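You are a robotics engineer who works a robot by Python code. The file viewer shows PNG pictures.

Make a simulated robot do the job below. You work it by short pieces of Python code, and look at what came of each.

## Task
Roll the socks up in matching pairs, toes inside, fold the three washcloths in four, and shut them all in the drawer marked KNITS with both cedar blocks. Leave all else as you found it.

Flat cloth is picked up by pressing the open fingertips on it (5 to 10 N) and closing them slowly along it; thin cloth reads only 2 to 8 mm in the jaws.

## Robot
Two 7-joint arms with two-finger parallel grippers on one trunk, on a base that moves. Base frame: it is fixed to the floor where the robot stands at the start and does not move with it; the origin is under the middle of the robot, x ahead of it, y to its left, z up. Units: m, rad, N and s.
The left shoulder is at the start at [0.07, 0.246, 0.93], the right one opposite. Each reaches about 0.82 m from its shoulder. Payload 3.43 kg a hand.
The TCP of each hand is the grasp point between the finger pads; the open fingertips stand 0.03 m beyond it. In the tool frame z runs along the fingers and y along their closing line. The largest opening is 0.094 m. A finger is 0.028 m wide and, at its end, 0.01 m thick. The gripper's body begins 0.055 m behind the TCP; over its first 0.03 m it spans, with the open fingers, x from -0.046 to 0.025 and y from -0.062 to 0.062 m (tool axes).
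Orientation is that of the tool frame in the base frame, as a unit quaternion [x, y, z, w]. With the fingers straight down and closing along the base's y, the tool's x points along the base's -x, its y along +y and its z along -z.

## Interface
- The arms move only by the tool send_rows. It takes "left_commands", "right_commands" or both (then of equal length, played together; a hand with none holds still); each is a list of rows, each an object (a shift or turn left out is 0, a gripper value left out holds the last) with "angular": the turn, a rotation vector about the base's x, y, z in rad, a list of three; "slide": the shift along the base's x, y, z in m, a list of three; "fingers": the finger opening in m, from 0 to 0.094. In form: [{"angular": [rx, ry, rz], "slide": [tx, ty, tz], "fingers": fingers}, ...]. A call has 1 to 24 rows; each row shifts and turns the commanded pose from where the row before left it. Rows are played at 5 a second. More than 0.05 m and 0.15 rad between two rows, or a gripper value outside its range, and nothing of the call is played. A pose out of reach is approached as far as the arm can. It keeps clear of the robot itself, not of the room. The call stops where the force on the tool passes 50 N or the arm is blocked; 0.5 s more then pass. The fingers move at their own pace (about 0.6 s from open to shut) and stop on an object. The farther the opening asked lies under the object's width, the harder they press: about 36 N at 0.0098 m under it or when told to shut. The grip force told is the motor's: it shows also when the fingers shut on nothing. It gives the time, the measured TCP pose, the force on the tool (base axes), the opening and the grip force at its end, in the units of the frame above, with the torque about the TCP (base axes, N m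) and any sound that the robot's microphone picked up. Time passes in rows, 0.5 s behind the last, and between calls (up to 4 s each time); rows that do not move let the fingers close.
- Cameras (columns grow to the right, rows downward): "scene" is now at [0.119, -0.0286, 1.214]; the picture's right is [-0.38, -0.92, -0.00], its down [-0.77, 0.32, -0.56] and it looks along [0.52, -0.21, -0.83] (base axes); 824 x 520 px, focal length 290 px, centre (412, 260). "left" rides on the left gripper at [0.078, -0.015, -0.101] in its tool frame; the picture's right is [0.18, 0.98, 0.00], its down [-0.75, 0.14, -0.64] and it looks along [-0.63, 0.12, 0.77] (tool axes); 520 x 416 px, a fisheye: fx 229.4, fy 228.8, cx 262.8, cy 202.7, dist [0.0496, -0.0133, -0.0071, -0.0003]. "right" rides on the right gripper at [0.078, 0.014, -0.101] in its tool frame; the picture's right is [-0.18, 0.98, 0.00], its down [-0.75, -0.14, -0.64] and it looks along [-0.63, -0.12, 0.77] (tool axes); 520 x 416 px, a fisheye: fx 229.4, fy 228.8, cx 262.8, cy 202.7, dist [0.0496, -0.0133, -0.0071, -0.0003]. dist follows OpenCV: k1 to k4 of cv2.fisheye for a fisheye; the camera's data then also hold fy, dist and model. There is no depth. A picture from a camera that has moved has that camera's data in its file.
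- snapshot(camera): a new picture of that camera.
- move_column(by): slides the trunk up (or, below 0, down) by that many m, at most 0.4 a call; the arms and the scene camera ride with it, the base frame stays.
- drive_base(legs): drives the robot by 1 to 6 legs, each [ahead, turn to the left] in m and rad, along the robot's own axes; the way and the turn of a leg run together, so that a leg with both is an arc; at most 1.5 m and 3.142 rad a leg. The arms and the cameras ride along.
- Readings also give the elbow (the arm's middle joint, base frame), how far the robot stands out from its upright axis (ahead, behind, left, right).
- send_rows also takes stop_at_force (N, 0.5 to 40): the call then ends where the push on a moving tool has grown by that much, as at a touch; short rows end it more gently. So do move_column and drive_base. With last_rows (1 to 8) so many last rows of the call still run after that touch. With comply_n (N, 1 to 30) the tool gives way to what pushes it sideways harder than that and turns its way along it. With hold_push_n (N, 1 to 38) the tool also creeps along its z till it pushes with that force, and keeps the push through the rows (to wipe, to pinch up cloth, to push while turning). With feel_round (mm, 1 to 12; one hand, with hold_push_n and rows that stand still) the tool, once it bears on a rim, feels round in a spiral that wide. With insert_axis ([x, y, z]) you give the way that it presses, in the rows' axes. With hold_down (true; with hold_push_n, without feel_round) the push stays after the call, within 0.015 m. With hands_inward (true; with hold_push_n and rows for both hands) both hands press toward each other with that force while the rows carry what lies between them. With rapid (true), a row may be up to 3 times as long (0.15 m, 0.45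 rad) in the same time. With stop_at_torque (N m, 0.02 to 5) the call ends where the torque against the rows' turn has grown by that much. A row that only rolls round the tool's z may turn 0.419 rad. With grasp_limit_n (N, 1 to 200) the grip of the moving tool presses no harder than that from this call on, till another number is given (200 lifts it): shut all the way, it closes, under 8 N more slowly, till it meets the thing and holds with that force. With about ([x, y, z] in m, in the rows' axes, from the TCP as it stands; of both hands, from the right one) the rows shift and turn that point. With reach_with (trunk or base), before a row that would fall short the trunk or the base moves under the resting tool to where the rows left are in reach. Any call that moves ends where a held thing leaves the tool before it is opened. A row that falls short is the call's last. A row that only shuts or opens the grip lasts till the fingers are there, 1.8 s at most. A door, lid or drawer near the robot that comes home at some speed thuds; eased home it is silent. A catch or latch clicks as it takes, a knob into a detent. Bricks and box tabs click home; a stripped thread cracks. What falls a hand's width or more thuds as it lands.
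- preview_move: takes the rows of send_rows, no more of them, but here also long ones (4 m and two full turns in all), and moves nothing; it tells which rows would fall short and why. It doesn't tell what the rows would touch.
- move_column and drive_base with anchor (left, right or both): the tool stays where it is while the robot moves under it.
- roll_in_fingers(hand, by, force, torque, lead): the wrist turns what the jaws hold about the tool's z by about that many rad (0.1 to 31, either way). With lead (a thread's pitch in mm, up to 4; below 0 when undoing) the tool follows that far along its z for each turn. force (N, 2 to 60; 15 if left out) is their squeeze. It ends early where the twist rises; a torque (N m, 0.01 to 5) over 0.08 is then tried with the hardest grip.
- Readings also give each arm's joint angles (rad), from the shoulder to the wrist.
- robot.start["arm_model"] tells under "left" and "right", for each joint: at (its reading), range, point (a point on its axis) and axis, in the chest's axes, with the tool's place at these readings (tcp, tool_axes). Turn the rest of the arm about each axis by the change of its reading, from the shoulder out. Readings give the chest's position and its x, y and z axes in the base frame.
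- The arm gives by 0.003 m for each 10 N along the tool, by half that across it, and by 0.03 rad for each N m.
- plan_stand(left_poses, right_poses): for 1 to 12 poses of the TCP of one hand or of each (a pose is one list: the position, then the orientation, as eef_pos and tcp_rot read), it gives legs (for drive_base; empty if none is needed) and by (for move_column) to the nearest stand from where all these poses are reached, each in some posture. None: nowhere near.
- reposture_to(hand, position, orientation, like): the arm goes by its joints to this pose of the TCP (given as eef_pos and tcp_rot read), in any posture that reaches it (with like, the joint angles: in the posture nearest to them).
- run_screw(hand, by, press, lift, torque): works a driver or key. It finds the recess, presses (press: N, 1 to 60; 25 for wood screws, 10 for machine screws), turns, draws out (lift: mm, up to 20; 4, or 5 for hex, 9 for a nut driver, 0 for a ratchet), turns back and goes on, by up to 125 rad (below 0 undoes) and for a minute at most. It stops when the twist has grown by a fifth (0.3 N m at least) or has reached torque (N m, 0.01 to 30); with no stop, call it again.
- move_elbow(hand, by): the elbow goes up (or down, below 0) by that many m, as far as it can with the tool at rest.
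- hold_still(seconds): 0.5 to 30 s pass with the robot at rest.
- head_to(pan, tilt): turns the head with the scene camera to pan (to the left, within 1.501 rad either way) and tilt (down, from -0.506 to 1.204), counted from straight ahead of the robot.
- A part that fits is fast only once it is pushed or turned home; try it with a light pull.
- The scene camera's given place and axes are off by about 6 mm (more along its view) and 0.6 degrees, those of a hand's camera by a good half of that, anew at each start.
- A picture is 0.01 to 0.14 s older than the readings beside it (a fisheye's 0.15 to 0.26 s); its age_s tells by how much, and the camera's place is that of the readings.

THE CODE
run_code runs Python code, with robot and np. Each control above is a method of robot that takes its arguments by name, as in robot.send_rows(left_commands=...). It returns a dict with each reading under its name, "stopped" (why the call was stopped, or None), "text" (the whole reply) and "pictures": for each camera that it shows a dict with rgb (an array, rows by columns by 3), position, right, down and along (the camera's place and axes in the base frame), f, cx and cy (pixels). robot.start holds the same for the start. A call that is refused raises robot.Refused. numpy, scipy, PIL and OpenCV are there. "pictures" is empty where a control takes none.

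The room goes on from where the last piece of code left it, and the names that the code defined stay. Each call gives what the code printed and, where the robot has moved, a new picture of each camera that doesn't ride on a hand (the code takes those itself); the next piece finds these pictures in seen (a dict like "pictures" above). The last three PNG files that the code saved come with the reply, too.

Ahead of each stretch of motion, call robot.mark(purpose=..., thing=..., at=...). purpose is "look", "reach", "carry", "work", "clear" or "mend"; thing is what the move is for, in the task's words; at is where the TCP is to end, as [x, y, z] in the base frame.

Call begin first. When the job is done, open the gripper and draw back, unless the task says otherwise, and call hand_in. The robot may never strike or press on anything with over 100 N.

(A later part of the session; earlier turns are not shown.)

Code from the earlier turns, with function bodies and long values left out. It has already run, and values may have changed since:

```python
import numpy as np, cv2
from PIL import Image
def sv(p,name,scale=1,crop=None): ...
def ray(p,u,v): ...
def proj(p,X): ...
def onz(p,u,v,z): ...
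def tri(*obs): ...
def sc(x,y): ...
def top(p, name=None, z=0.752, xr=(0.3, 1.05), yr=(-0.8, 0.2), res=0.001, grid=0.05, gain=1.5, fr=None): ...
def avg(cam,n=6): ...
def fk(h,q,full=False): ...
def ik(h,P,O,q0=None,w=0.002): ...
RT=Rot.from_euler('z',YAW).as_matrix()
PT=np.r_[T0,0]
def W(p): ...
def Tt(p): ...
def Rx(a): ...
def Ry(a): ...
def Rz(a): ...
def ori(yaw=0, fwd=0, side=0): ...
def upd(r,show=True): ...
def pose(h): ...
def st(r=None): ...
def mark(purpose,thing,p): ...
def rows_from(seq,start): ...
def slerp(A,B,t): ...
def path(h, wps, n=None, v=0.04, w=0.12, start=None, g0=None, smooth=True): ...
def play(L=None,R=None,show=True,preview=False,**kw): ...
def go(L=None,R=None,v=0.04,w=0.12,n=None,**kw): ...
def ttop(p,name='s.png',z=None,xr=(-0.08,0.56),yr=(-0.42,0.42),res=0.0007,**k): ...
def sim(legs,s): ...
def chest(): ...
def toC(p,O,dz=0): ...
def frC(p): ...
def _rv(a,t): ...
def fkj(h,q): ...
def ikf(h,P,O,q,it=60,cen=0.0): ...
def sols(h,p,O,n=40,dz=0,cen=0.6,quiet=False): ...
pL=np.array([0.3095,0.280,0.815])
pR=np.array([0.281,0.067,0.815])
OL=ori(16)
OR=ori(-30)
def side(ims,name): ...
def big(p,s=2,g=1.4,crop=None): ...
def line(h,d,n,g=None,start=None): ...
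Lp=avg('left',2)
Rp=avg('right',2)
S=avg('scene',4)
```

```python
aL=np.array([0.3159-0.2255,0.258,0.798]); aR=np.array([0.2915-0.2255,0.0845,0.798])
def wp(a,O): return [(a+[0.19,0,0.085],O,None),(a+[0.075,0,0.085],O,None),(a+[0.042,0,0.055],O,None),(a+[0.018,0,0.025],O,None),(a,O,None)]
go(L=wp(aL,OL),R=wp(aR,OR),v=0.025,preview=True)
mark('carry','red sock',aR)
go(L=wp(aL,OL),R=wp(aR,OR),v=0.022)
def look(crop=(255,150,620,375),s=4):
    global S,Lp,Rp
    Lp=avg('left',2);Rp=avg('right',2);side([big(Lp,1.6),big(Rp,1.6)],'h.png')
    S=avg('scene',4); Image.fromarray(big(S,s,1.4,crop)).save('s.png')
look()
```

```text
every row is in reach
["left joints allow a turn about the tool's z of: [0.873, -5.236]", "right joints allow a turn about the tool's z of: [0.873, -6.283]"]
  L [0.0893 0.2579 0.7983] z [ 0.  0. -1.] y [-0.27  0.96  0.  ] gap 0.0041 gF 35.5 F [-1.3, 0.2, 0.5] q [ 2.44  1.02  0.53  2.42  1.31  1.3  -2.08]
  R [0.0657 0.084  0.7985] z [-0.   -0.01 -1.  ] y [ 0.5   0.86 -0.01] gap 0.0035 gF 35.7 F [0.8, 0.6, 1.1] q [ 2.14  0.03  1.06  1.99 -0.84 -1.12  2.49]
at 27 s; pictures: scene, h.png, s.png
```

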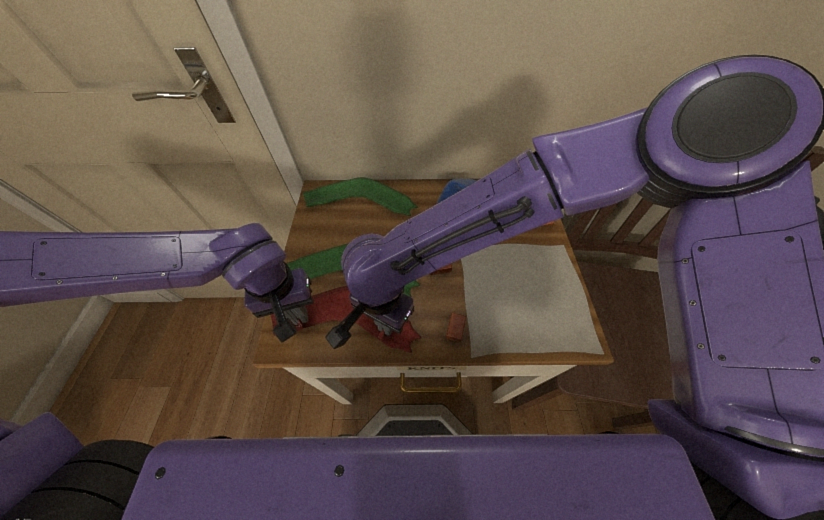

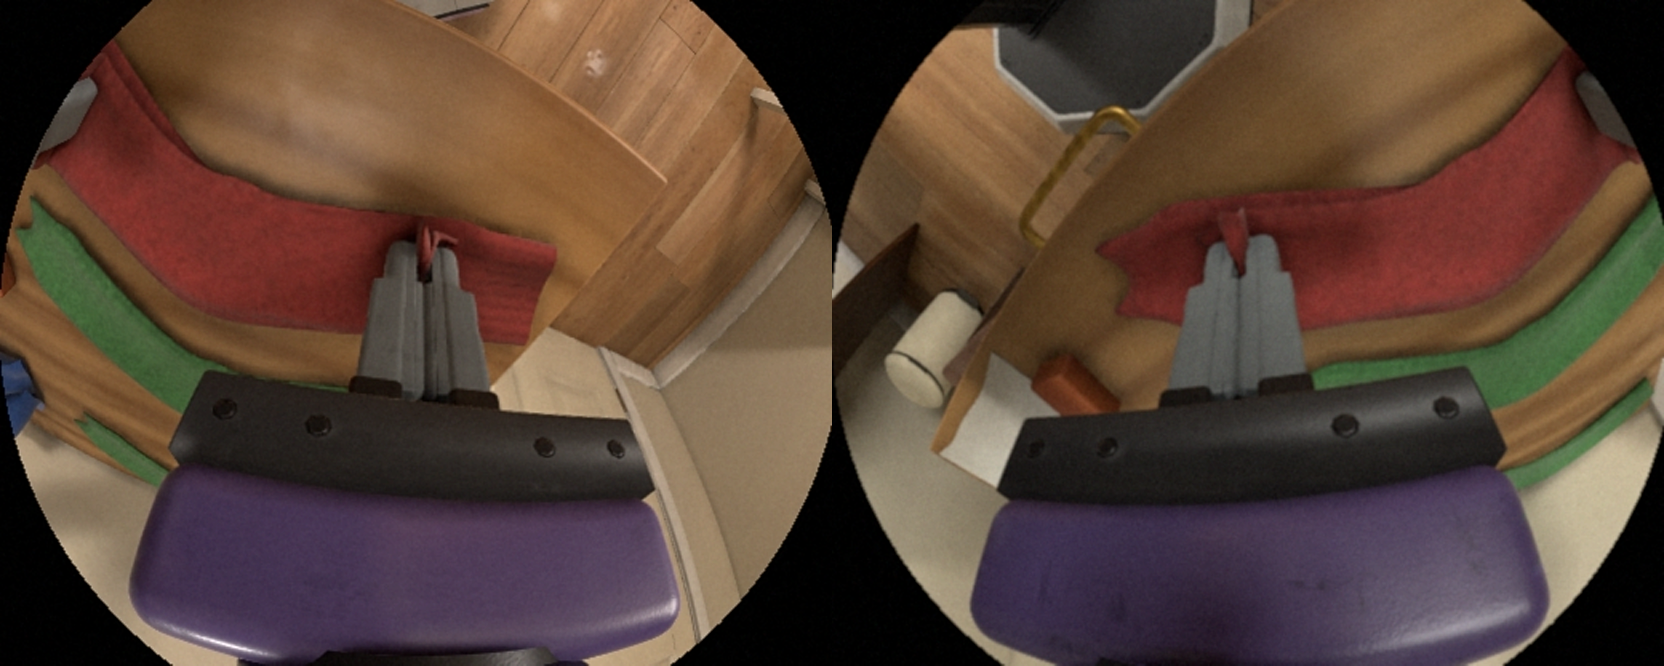

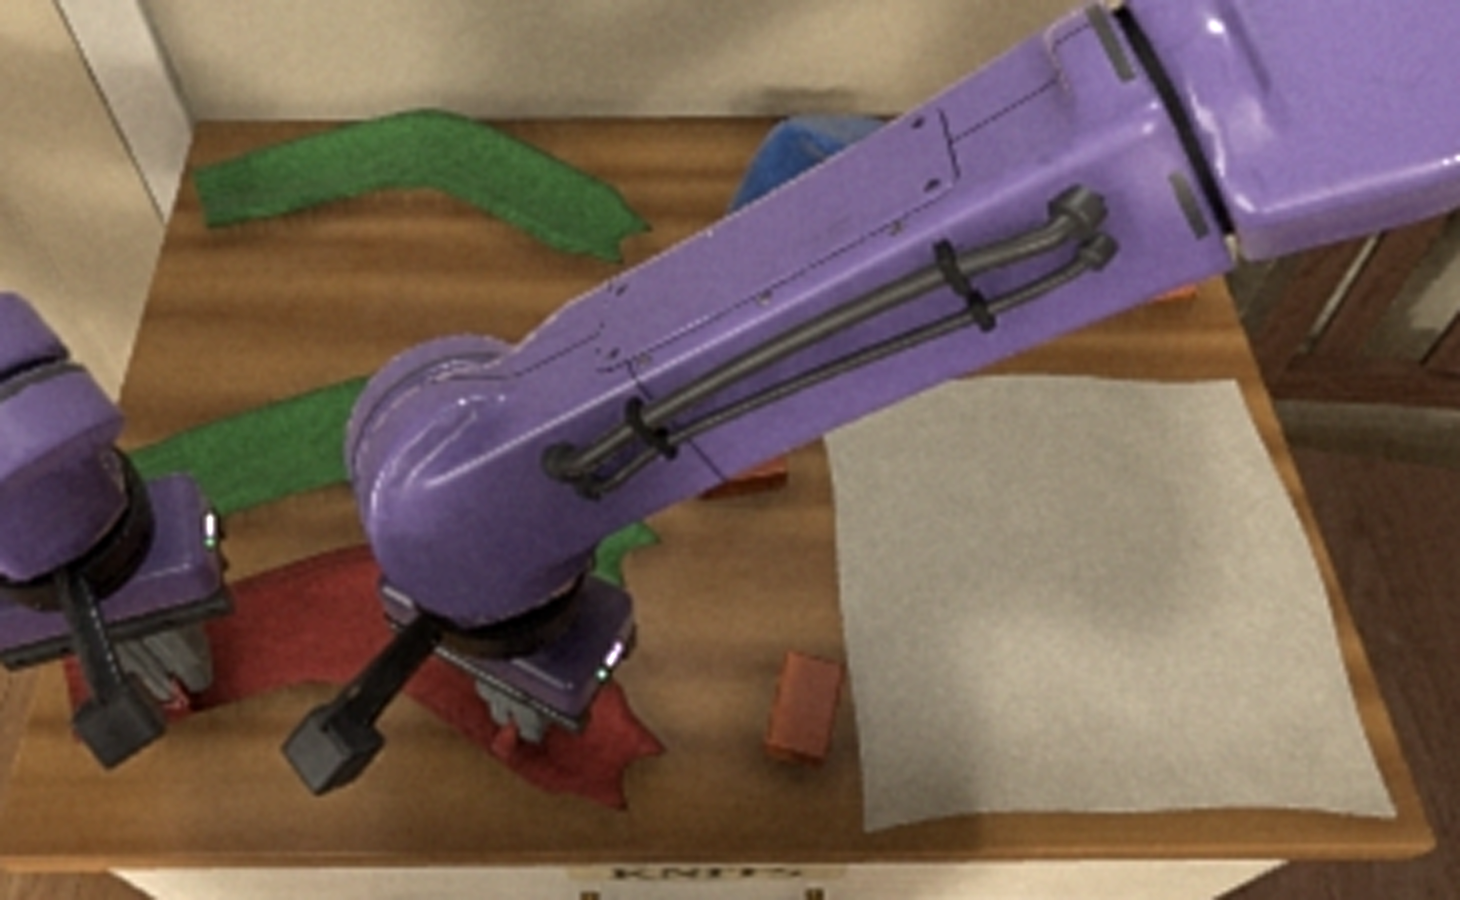

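```python
mark('clear','red sock',aR-OR[:,1]*0.024)
play(L=line('left',OL[:,1]*0.024+[0,0,-0.001],6,(0.008,0.056)),R=line('right',-OR[:,1]*0.024+[0,0,-0.001],6,(0.008,0.056)))
look()
```

```text
["left joints allow a turn about the tool's z of: [0.873, -5.236]", "right joints allow a turn about the tool's z of: [1.047, -6.283]"]
  L [0.0831 0.2814 0.7975] z [ 0. -0. -1.] y [-0.27  0.96 -0.  ] gap 0.056 gF 0.1 F [-0.9, 0.0, 0.9] q [ 2.55  1.13  0.4   2.45  1.25  1.35 -2.16]
  R [0.054  0.0632 0.7972] z [-0. -0. -1.] y [ 0.5   0.87 -0.  ] gap 0.0557 gF 0.2 F [0.0, 0.9, 0.7] q [ 2.18  0.08  1.03  2.08 -0.87 -1.07  2.5 ]
at 28 s; pictures: scene, h.png, s.png
```

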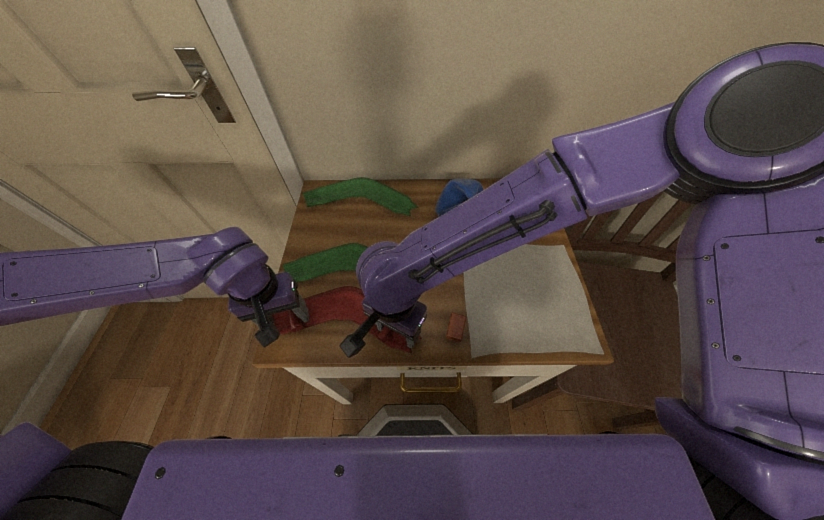

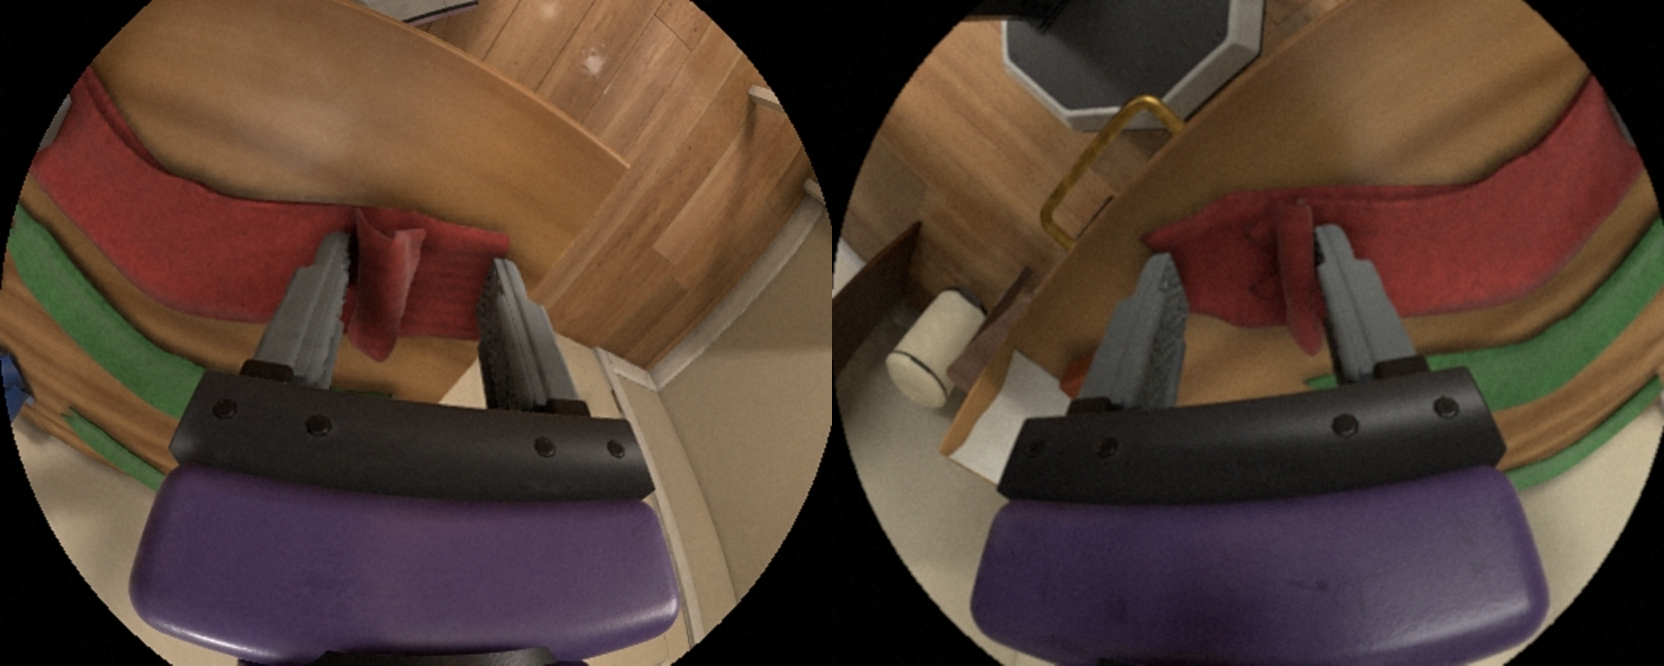

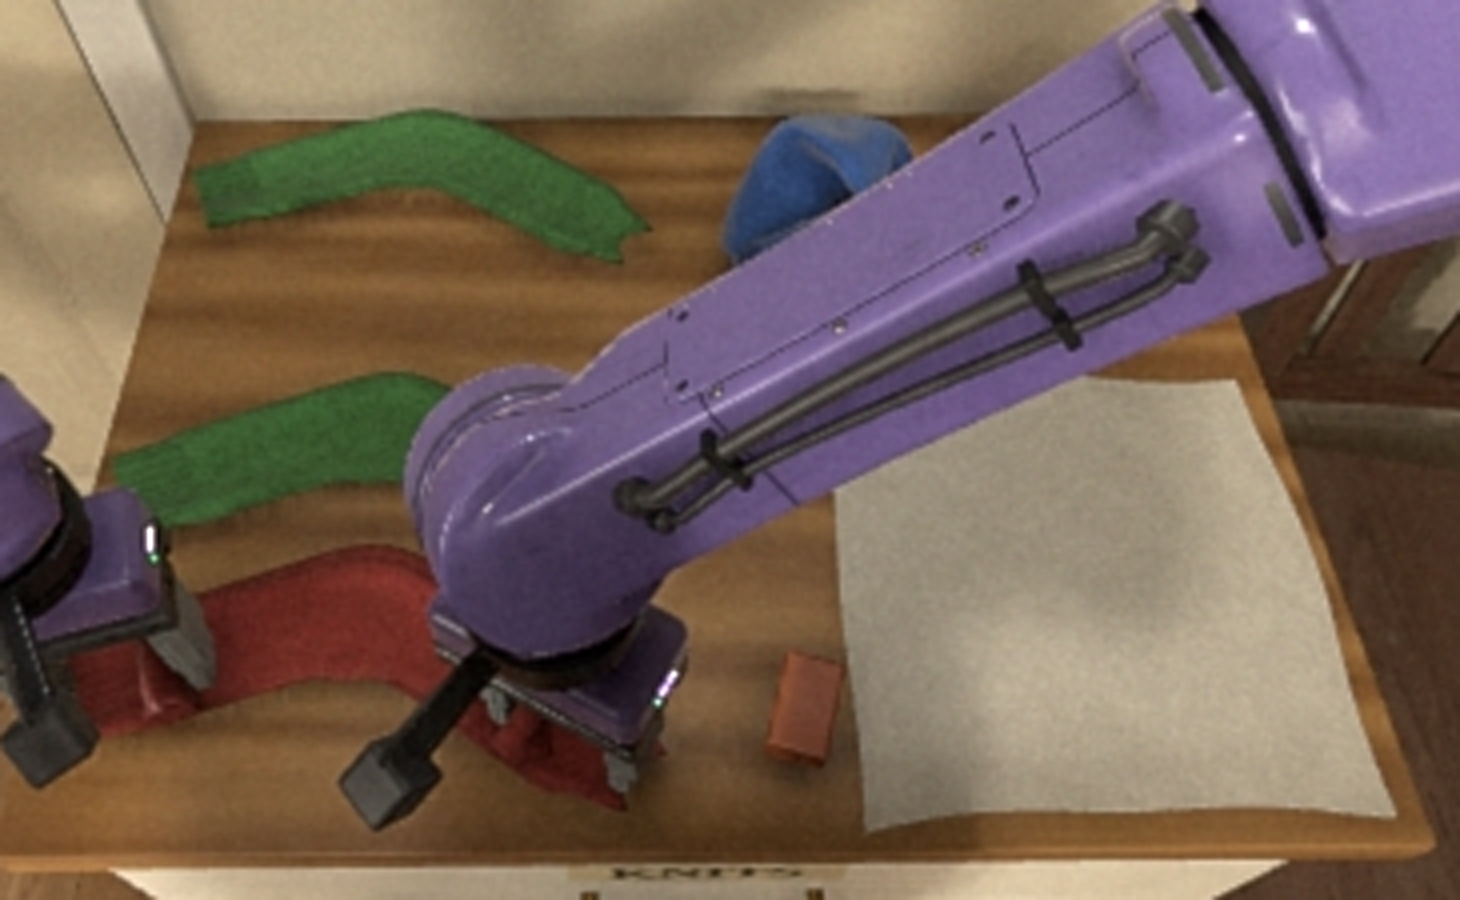

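```python
Lp=avg('left',6);Rp=avg('right',6)
side([big(Lp,5,1.8,(190,110,340,250)),big(Rp,5,1.8,(180,100,330,240))],'h.png')
a=ttop(Lp,'l.png',z=0.769,xr=(0.0,0.18),yr=(0.15,0.35),res=0.00025,grid=0.02,gain=1.8);b=ttop(Rp,'r.png',z=0.769,xr=(-0.02,0.16),yr=(0.0,0.2),res=0.00025,grid=0.02,gain=1.8)
```

```text
at 28 s; pictures: h.png, l.png, r.png
```

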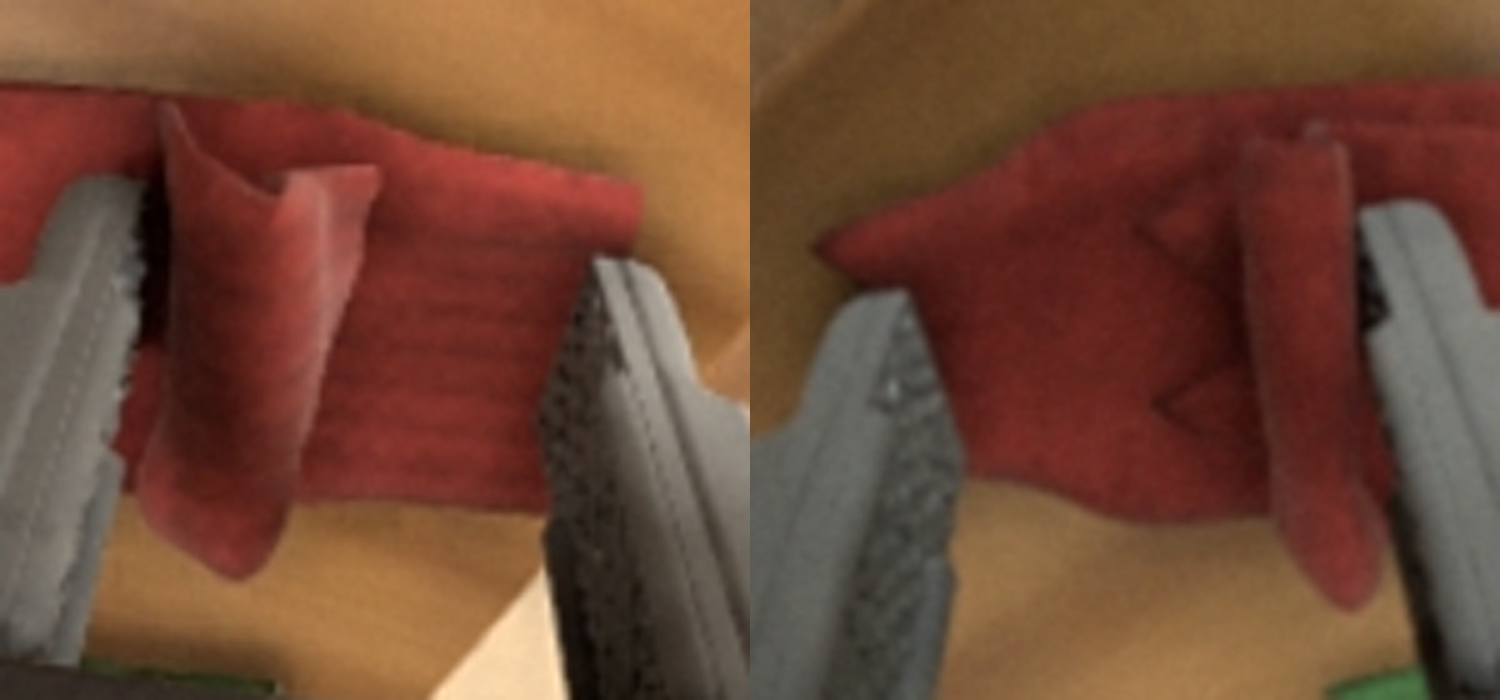

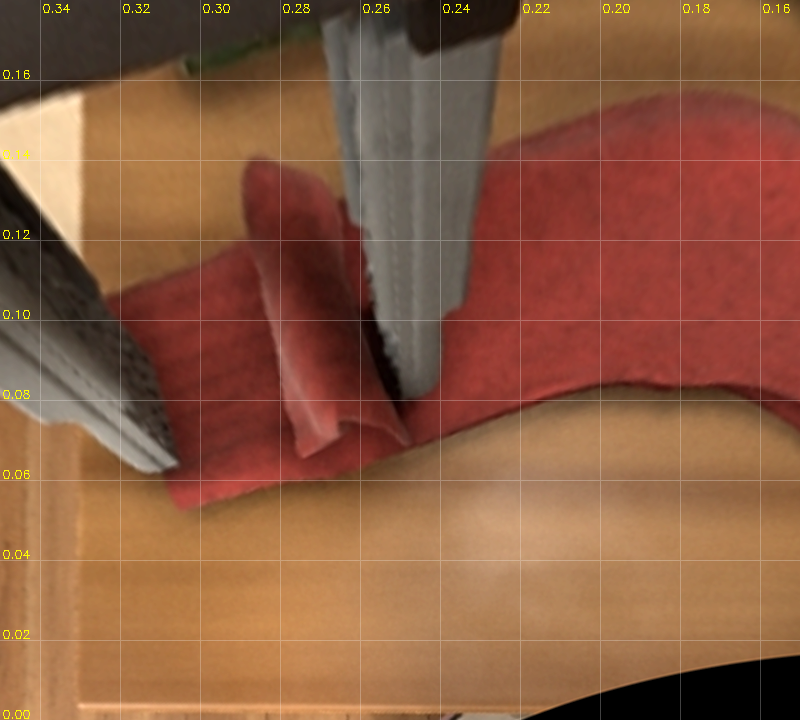

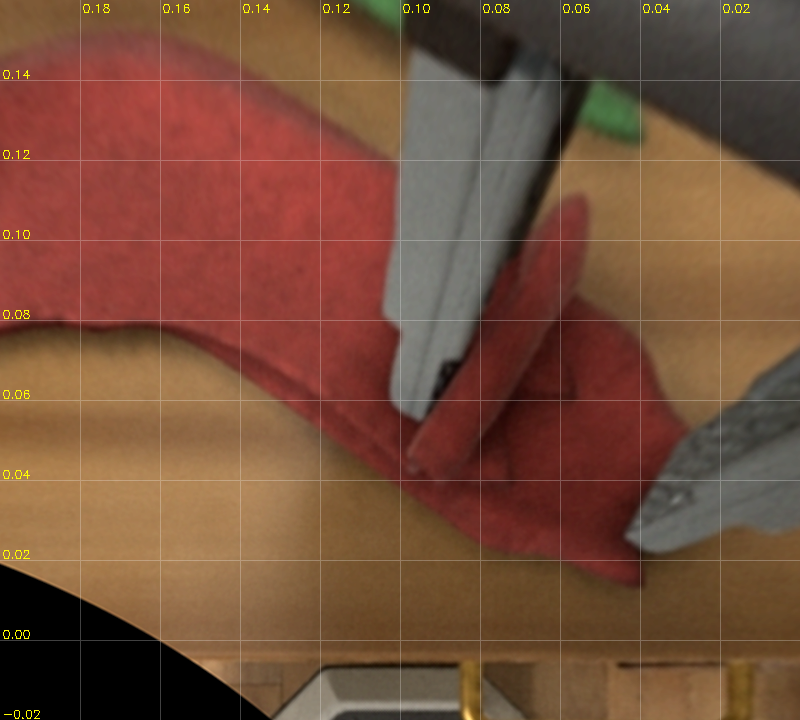

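```python
mark('mend','red socks',aR)
pl,_=pose('left');pr,_=pose('right')
yl=OL[:,1];yr=OR[:,1]
def seqs(p,O,y):
    return [(p+[0,0,0.005]+y*0.004,O,0.048),(p+[0,0,0.006]+y*0.012,O,0.032),(p+[0,0,0.006]+y*0.019,O,0.018),(p+[0,0,0.006]+y*0.0225,O,0.011),(p+[0,0,0.002]+y*0.0225,O,0.011),(p+[0,0,-0.001]+y*0.0225,O,0.011)]
play(L=seqs(pl,OL,-yl),R=seqs(pr,OR,yr),show=False)
play(L=line('left',[0,0,0],3),R=line('right',[0,0,0],3),hold_push_n=3)
Lp=avg('left',2);Rp=avg('right',2)
side([big(Lp,5,1.8,(190,110,340,250)),big(Rp,5,1.8,(180,100,330,240))],'h0.png')
play(L=line('left',yl*0.022,8,(0.011,0.056)),R=line('right',-yr*0.022,8,(0.011,0.056)),hold_push_n=3)
Lp=avg('left',2);Rp=avg('right',2)
side([big(Lp,5,1.8,(190,110,340,250)),big(Rp,5,1.8,(180,100,330,240))],'h.png')
```

```text
["left joints allow a turn about the tool's z of: [0.873, -5.236]", "right joints allow a turn about the tool's z of: [0.873, -6.283]"]
  L [0.0892 0.2595 0.7963] z [-0.  0. -1.] y [-0.27  0.96  0.  ] gap 0.0113 gF 0.6 F [-0.5, -0.1, 2.0] q [ 2.44  1.02  0.52  2.42  1.3   1.29 -2.07]
  R [0.0652 0.0821 0.7958] z [-0.  0. -1.] y [0.5  0.87 0.  ] gap 0.011 gF 0.7 F [-0.1, 0.3, 1.7] q [ 2.14  0.03  1.05  2.   -0.86 -1.09  2.48]
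["left joints allow a turn about the tool's z of: [0.873, -5.236]", "right joints allow a turn about the tool's z of: [1.047, -6.283]"]
  L [0.0838 0.2809 0.795 ] z [ 0. -0. -1.] y [-0.27  0.96 -0.  ] gap 0.056 gF 0.3 F [-0.7, -0.8, 1.6] q [ 2.53  1.12  0.4   2.44  1.25  1.33 -2.15]
  R [0.0542 0.064  0.7944] z [ 0.    0.01 -1.  ] y [0.5  0.87 0.01] gap 0.0565 gF 0.2 F [0.1, 1.9, 2.8] q [ 2.18  0.07  1.03  2.08 -0.9  -1.05  2.5 ]
at 33 s; pictures: scene, h0.png, h.png
```

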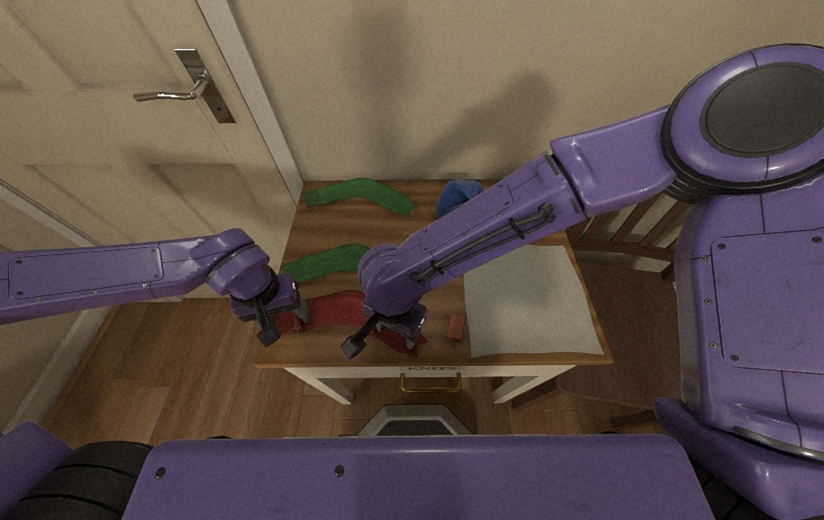

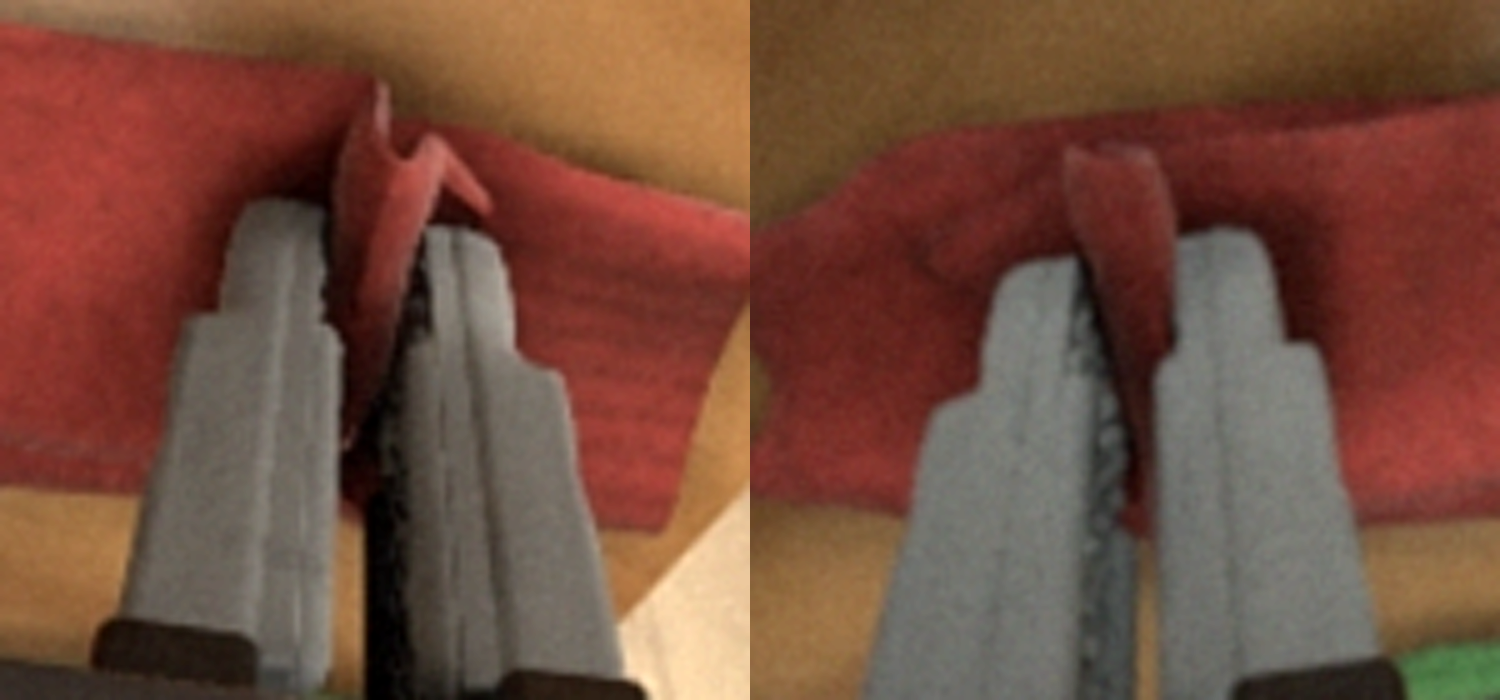

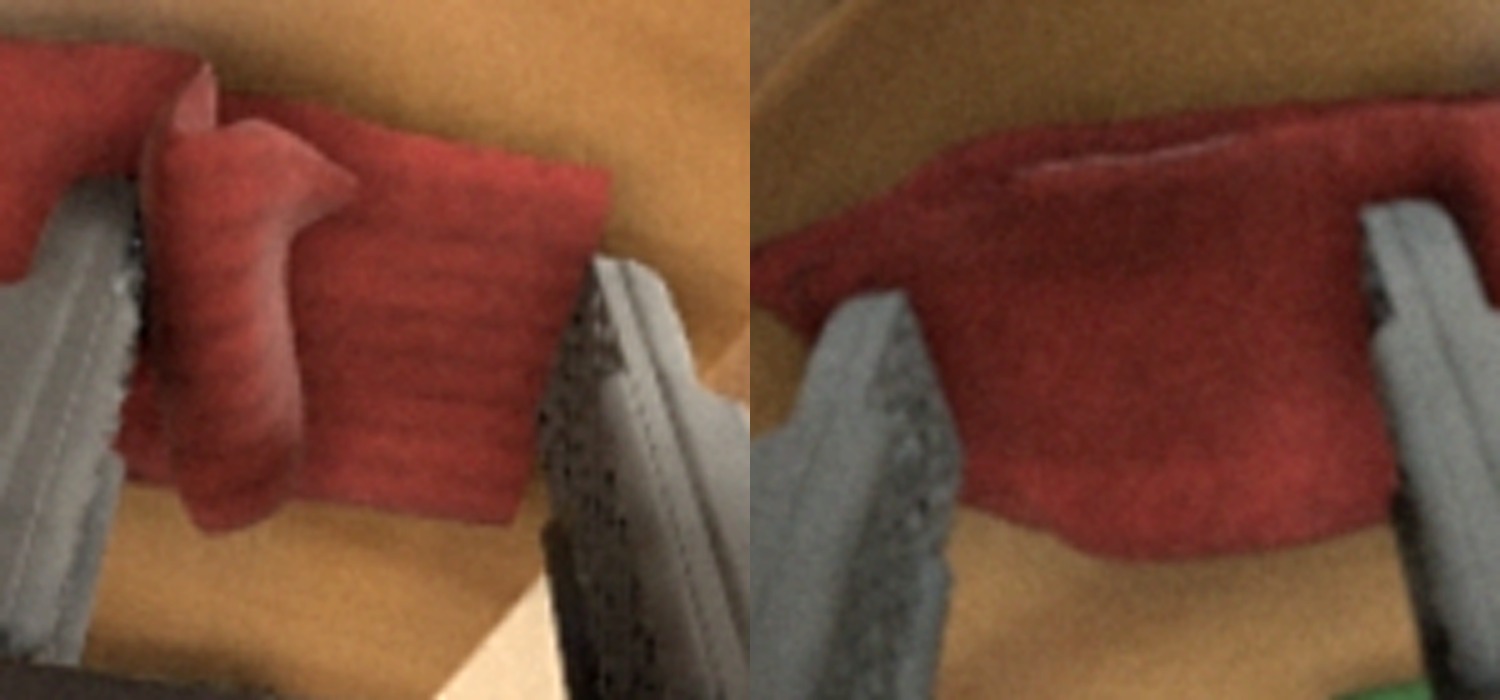

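```python
def planemap(p,origin,ex,ey,xr,yr,res,name=None,grid=0.01,gain=1.7):
    # table-frame plane; image right=ex, down=ey
    xs=np.arange(xr[0],xr[1],res);ys=np.arange(yr[0],yr[1],res);X,Y=np.meshgrid(xs,ys)
    P=np.asarray(origin)+X[...,None]*np.asarray(ex)+Y[...,None]*np.asarray(ey)
    uv=proj(p,P@RT.T+PT).astype(np.float32)
    im=np.clip(cv2.remap(np.asarray(p['rgb']),uv[...,0],uv[...,1],cv2.INTER_CUBIC).astype(float)*gain,0,255).astype(np.uint8);ov=im.copy()
    if grid:
        gx=np.arange(np.ceil(xr[0]/grid)*grid,xr[1],grid);gy=np.arange(np.ceil(yr[0]/grid)*grid,yr[1],grid)
        for x in gx: c=int(round((x-xr[0])/res));cv2.line(ov,(c,0),(c,im.shape[0]),(255,255,255),1)
        for y in gy: r=int(round((y-yr[0])/res));cv2.line(ov,(0,r),(im.shape[1],r),(255,255,255),1)
        im=cv2.addWeighted(im,0.75,ov,0.25,0)
        for x in gx: cv2.putText(im,'%.2f'%x,(int((x-xr[0])/res)+2,12),0,0.4,(255,255,0),1)
        for y in gy: cv2.putText(im,'%.2f'%y,(2,int((y-yr[0])/res)-2),0,0.4,(255,255,0),1)
    if name: Image.fromarray(im).save(name)
    return im
p,O=pose('right'); Rp=avg('right',4)
planemap(Rp,p+O[:,0]*0.014,O[:,1],O[:,2],(-0.08,0.08),(-0.07,0.045),0.00015,'f.png');
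S=avg('scene',4); Image.fromarray(big(S,6,1.5,(240,240,480,380))).save('s.png')
for h in ('left','right'):
    for q5,q7 in [(-2.8,-2.95),(0,0),(2.8,2.95)]:
        q=[0.9,1.0,0.9,1.9,q5,0,q7];P,OO,J,ps=fkj(h,q);print(h,q5,q7,P.round(3),OO[:,2].round(2),OO[:,0].round(2))
```

```text
left -2.8 -2.95 [ 0.202  0.144 -0.53 ] [-0.01 -0.67 -0.74] [ 0.07 -0.74  0.67]
left 0 0 [ 0.202  0.144 -0.53 ] [-0.01 -0.67 -0.74] [-0.44 -0.66  0.61]
left 2.8 2.95 [ 0.202  0.144 -0.53 ] [-0.01 -0.67 -0.74] [-0.84 -0.4   0.38]
right -2.8 -2.95 [ 0.202 -0.144 -0.53 ] [-0.01  0.67 -0.74] [0.07 0.74 0.67]
right 0 0 [ 0.202 -0.144 -0.53 ] [-0.01  0.67 -0.74] [-0.44  0.66  0.61]
right 2.8 2.95 [ 0.202 -0.144 -0.53 ] [-0.01  0.67 -0.74] [-0.84  0.4   0.38]
at 33 s; pictures: f.png, s.png
```

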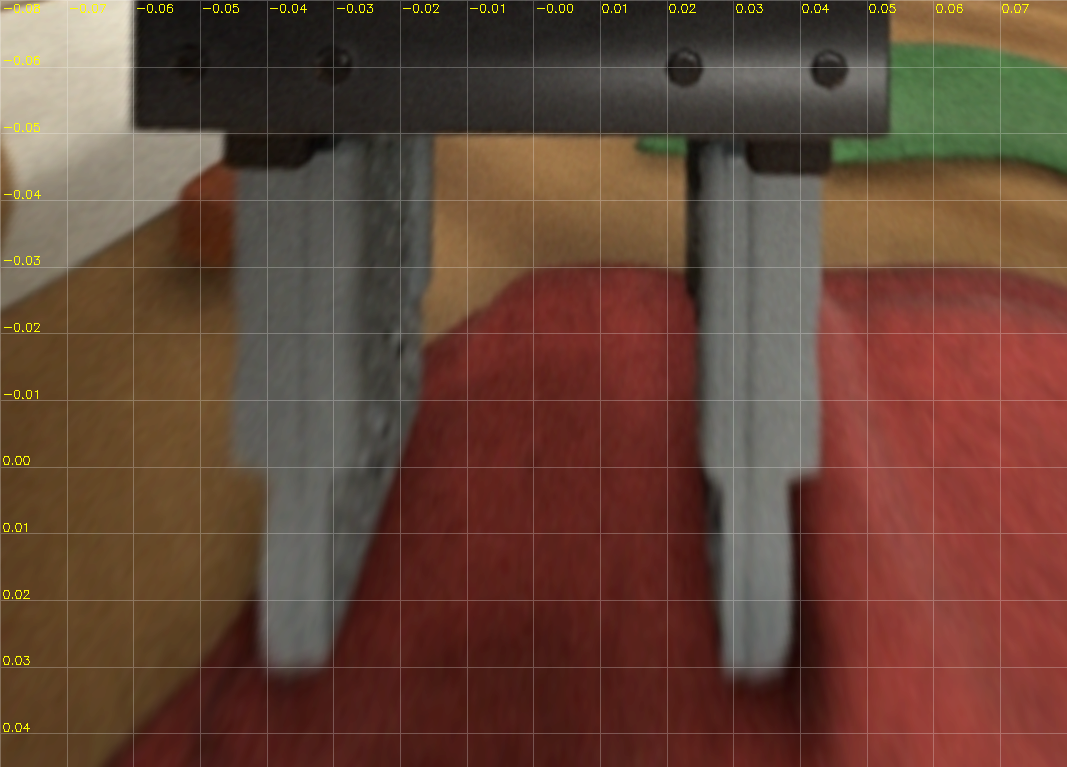

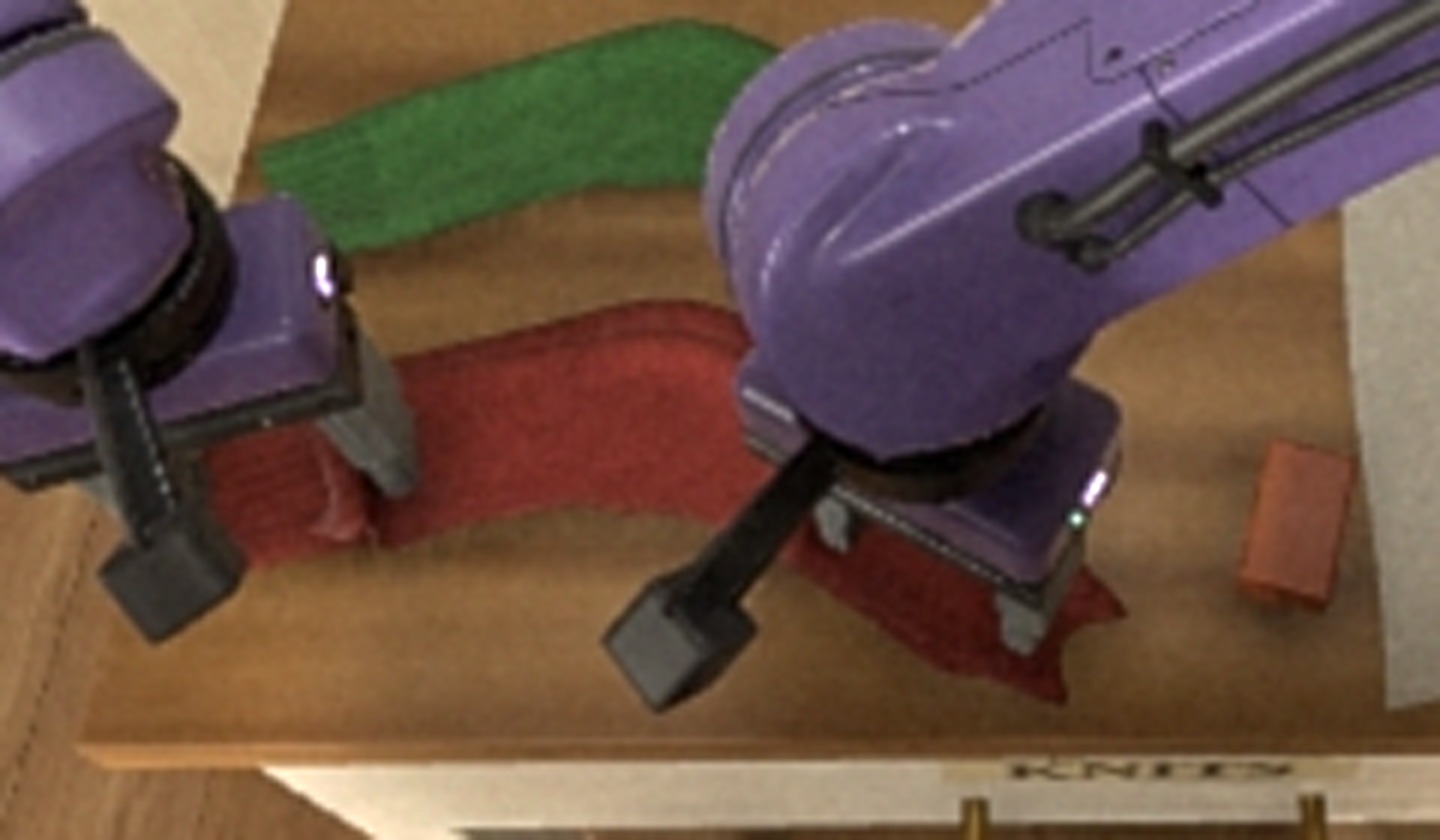

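```python
mark('clear','red socks',[0.15,0.40,0.92])
pl,_=pose('left');pr,_=pose('right')
Ls=path('left',[(pl+[0,0.003,0.04],OL,0.06),([0.15,0.40,0.92],ori(30),0.06)])
Rs=path('right',[(pr+[0,0,0.012]-yr*0.003,OR,0.052),(pr+[0,0,0.014]-yr*0.010,OR,0.046)],n=len(Ls))
play(L=Ls,R=Rs)
Rp=avg('right',4);Lp=avg('left',3);S=avg('scene',4)
p,O=pose('right')
planemap(Rp,[p[0],p[1],0.767],O[:,1],-O[:,0],(-0.07,0.12),(-0.06,0.06),0.00018,'f.png');
Image.fromarray(big(S,6,1.5,(240,240,480,380))).save('s.png')
side([big(Lp,1.6),big(Rp,1.6)],'h.png')
```

```text
["left joints allow a turn about the tool's z of: [0.349, -5.76]", "right joints allow a turn about the tool's z of: [1.222, -6.283]"]
  L [0.1495 0.4003 0.9198] z [-0.    0.01 -1.  ] y [-0.5   0.87  0.01] gap 0.06 gF 0.0 F [-0.9, 0.2, -0.1] q [ 2.66  1.44  0.68  2.1   1.06  2.08 -2.71]
  R [0.0493 0.0544 0.8078] z [-0.01 -0.01 -1.  ] y [ 0.5   0.87 -0.01] gap 0.0476 gF 0.1 F [-0.2, 0.6, -0.1] q [ 2.21  0.11  1.04  2.12 -0.85 -1.08  2.49]
at 35 s; pictures: scene, f.png, s.png, h.png
```

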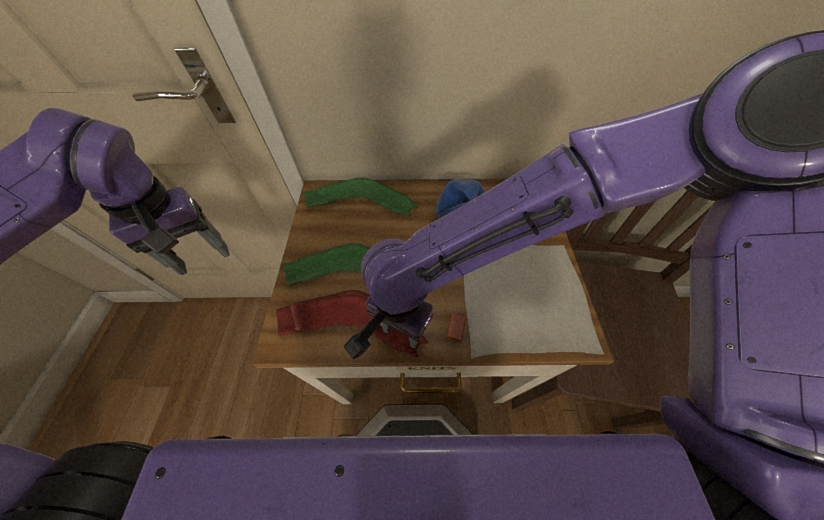

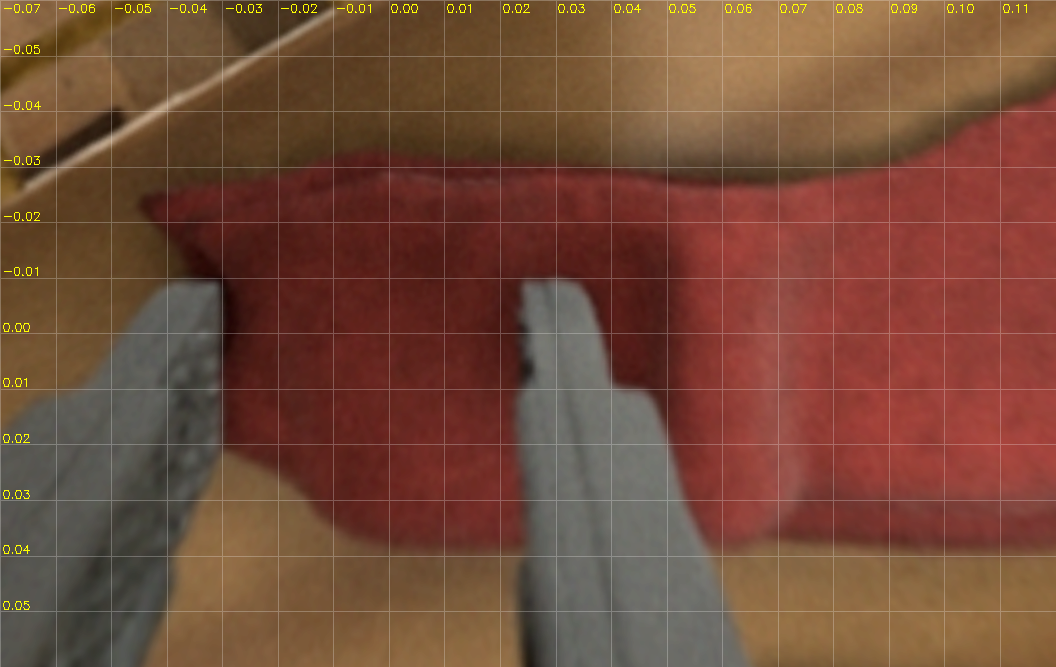

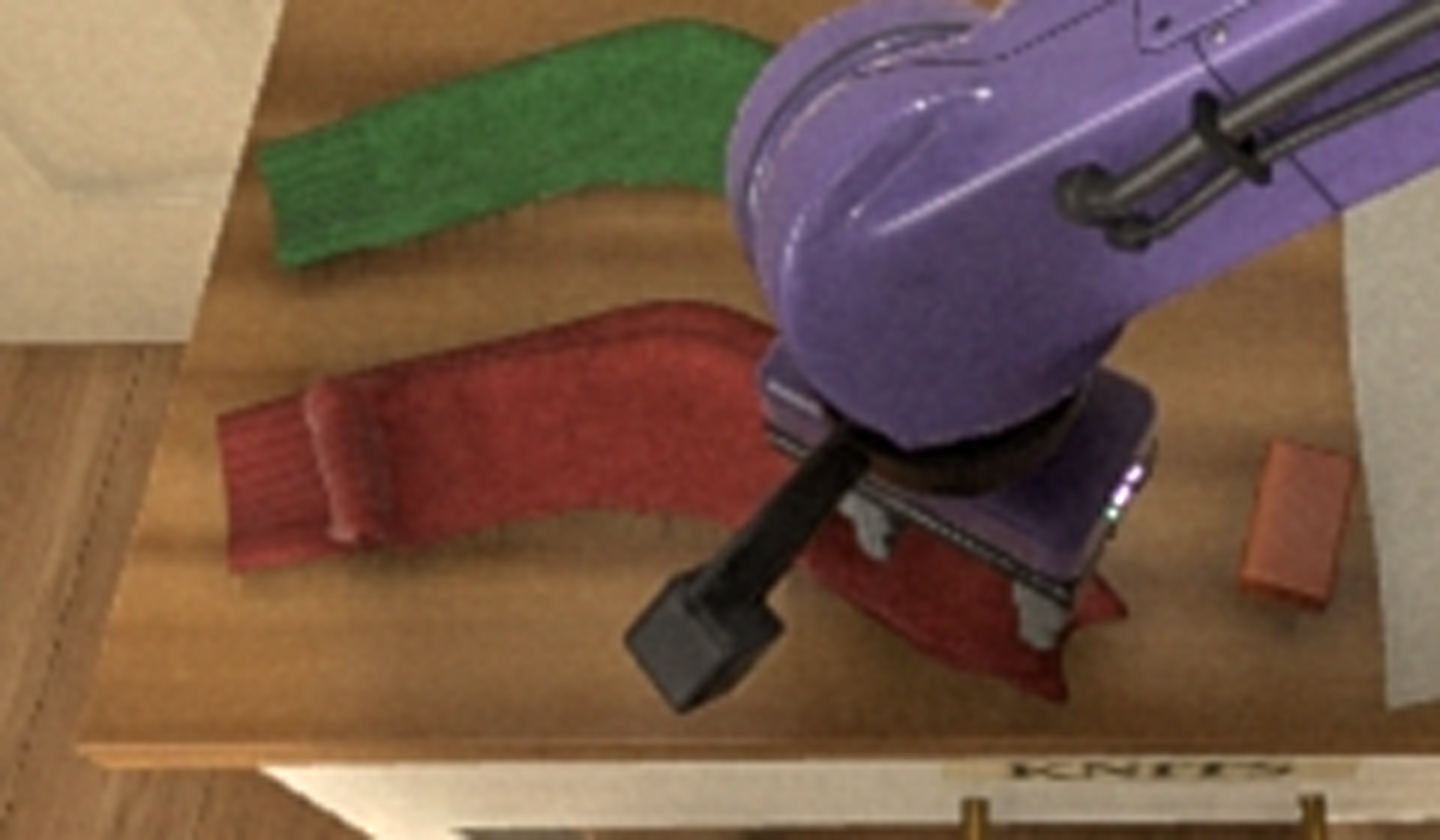

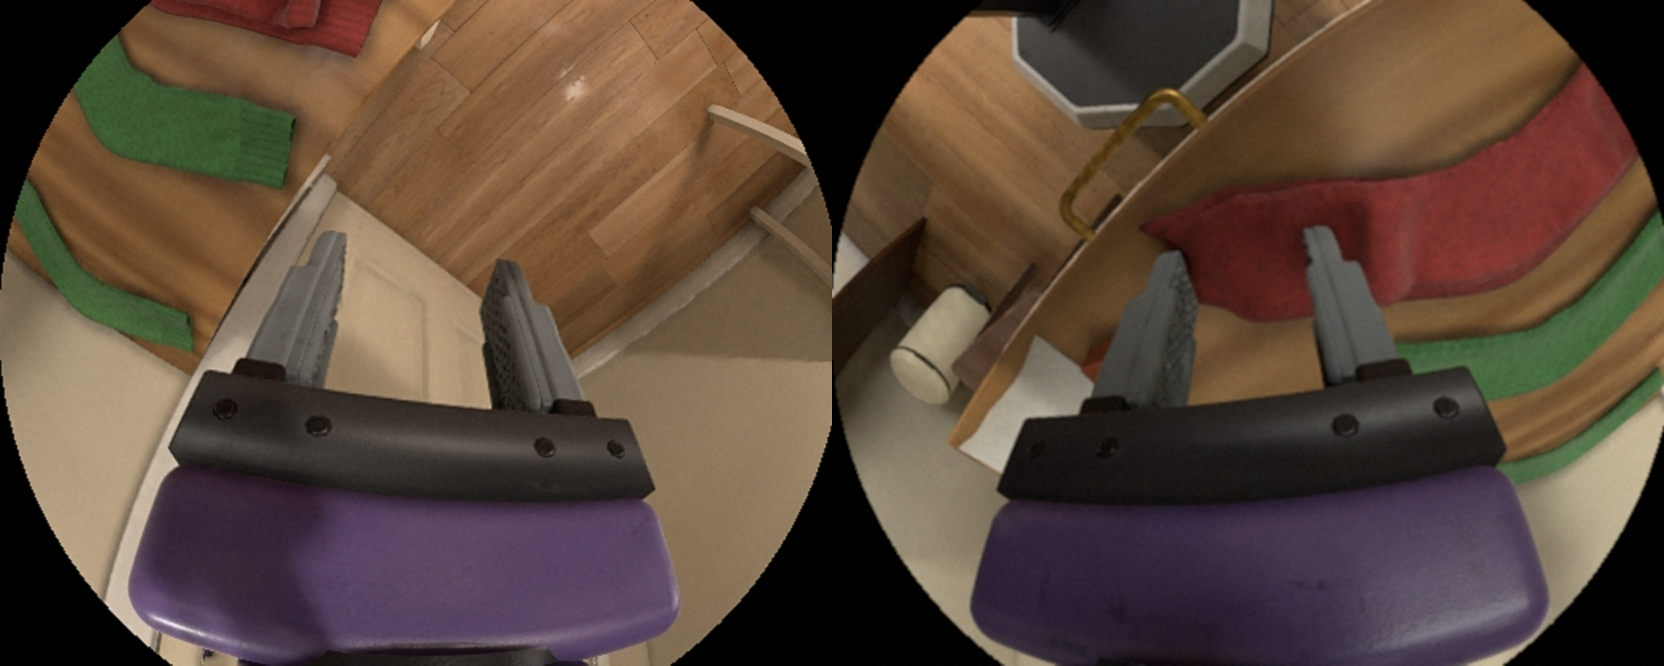

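```python
pr,_=pose('right')
mark('reach','toes of the red socks',[pr[0],pr[1],0.794])
play(R=line('right',[0,0,0.7945-pr[2]]-OR[:,0]*0.002,3),show=False)
play(R=line('right',[0,0,0],3),hold_push_n=7)
mark('work','toes of the red socks',pose('right')[0]+yr*0.018)
play(R=line('right',yr*0.018,9,(0.046,0.0)),hold_push_n=7)
Rp=avg('right',3); a=big(Rp,4,1.8,(160,80,380,250))
pr,_=pose('right')
play(R=line('right',np.array([0,0,0.06])+yr*0.02,4))
Rp=avg('right',3); side([a,big(Rp,4,1.8,(160,80,380,250))],'h.png')
S=avg('scene',4);Image.fromarray(big(S,6,1.5,(240,240,480,380))).save('s.png')
```

```text
["right joints allow a turn about the tool's z of: [1.047, -6.283]"]
  L [0.1494 0.4003 0.9196] z [ 0.    0.01 -1.  ] y [-0.5   0.87  0.  ] gap 0.06 gF 0.0 F [-0.8, 0.4, 0.0] q [ 2.66  1.44  0.68  2.1   1.06  2.08 -2.71]
  R [0.0511 0.054  0.7941] z [ 0. -0. -1.] y [ 0.5   0.87 -0.  ] gap 0.0447 gF 0.2 F [-0.3, 0.7, 4.9] q [ 2.2   0.09  1.01  2.12 -0.9  -1.04  2.5 ]
["right joints allow a turn about the tool's z of: [1.047, -6.283]"]
  L [0.1492 0.4001 0.9198] z [ 0.    0.01 -1.  ] y [-0.5   0.87  0.  ] gap 0.06 gF 0.0 F [-0.8, 0.4, -0.1] q [ 2.66  1.44  0.68  2.1   1.06  2.08 -2.71]
  R [0.0592 0.0691 0.794 ] z [-0.   -0.01 -1.  ] y [ 0.5   0.86 -0.01] gap 0.0072 gF 6.0 F [-1.2, -2.0, 6.2] q [ 2.18  0.04  1.02  2.05 -0.86 -1.06  2.48]
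["right joints allow a turn about the tool's z of: [1.222, -6.283]"]
  L [0.1497 0.4002 0.9196] z [-0.    0.01 -1.  ] y [-0.5   0.87  0.01] gap 0.06 gF 0.2 F [-1.0, 0.3, 0.0] q [ 2.66  1.44  0.68  2.1   1.06  2.08 -2.71]
  R [0.0705 0.0862 0.852 ] z [-0.   -0.01 -1.  ] y [ 0.5   0.87 -0.01] gap 0.007 gF 6.0 F [0.6, 0.2, -0.3] q [ 2.25  0.07  1.12  1.98 -0.67 -1.21  2.44]
at 41 s; pictures: scene, h.png, s.png
```

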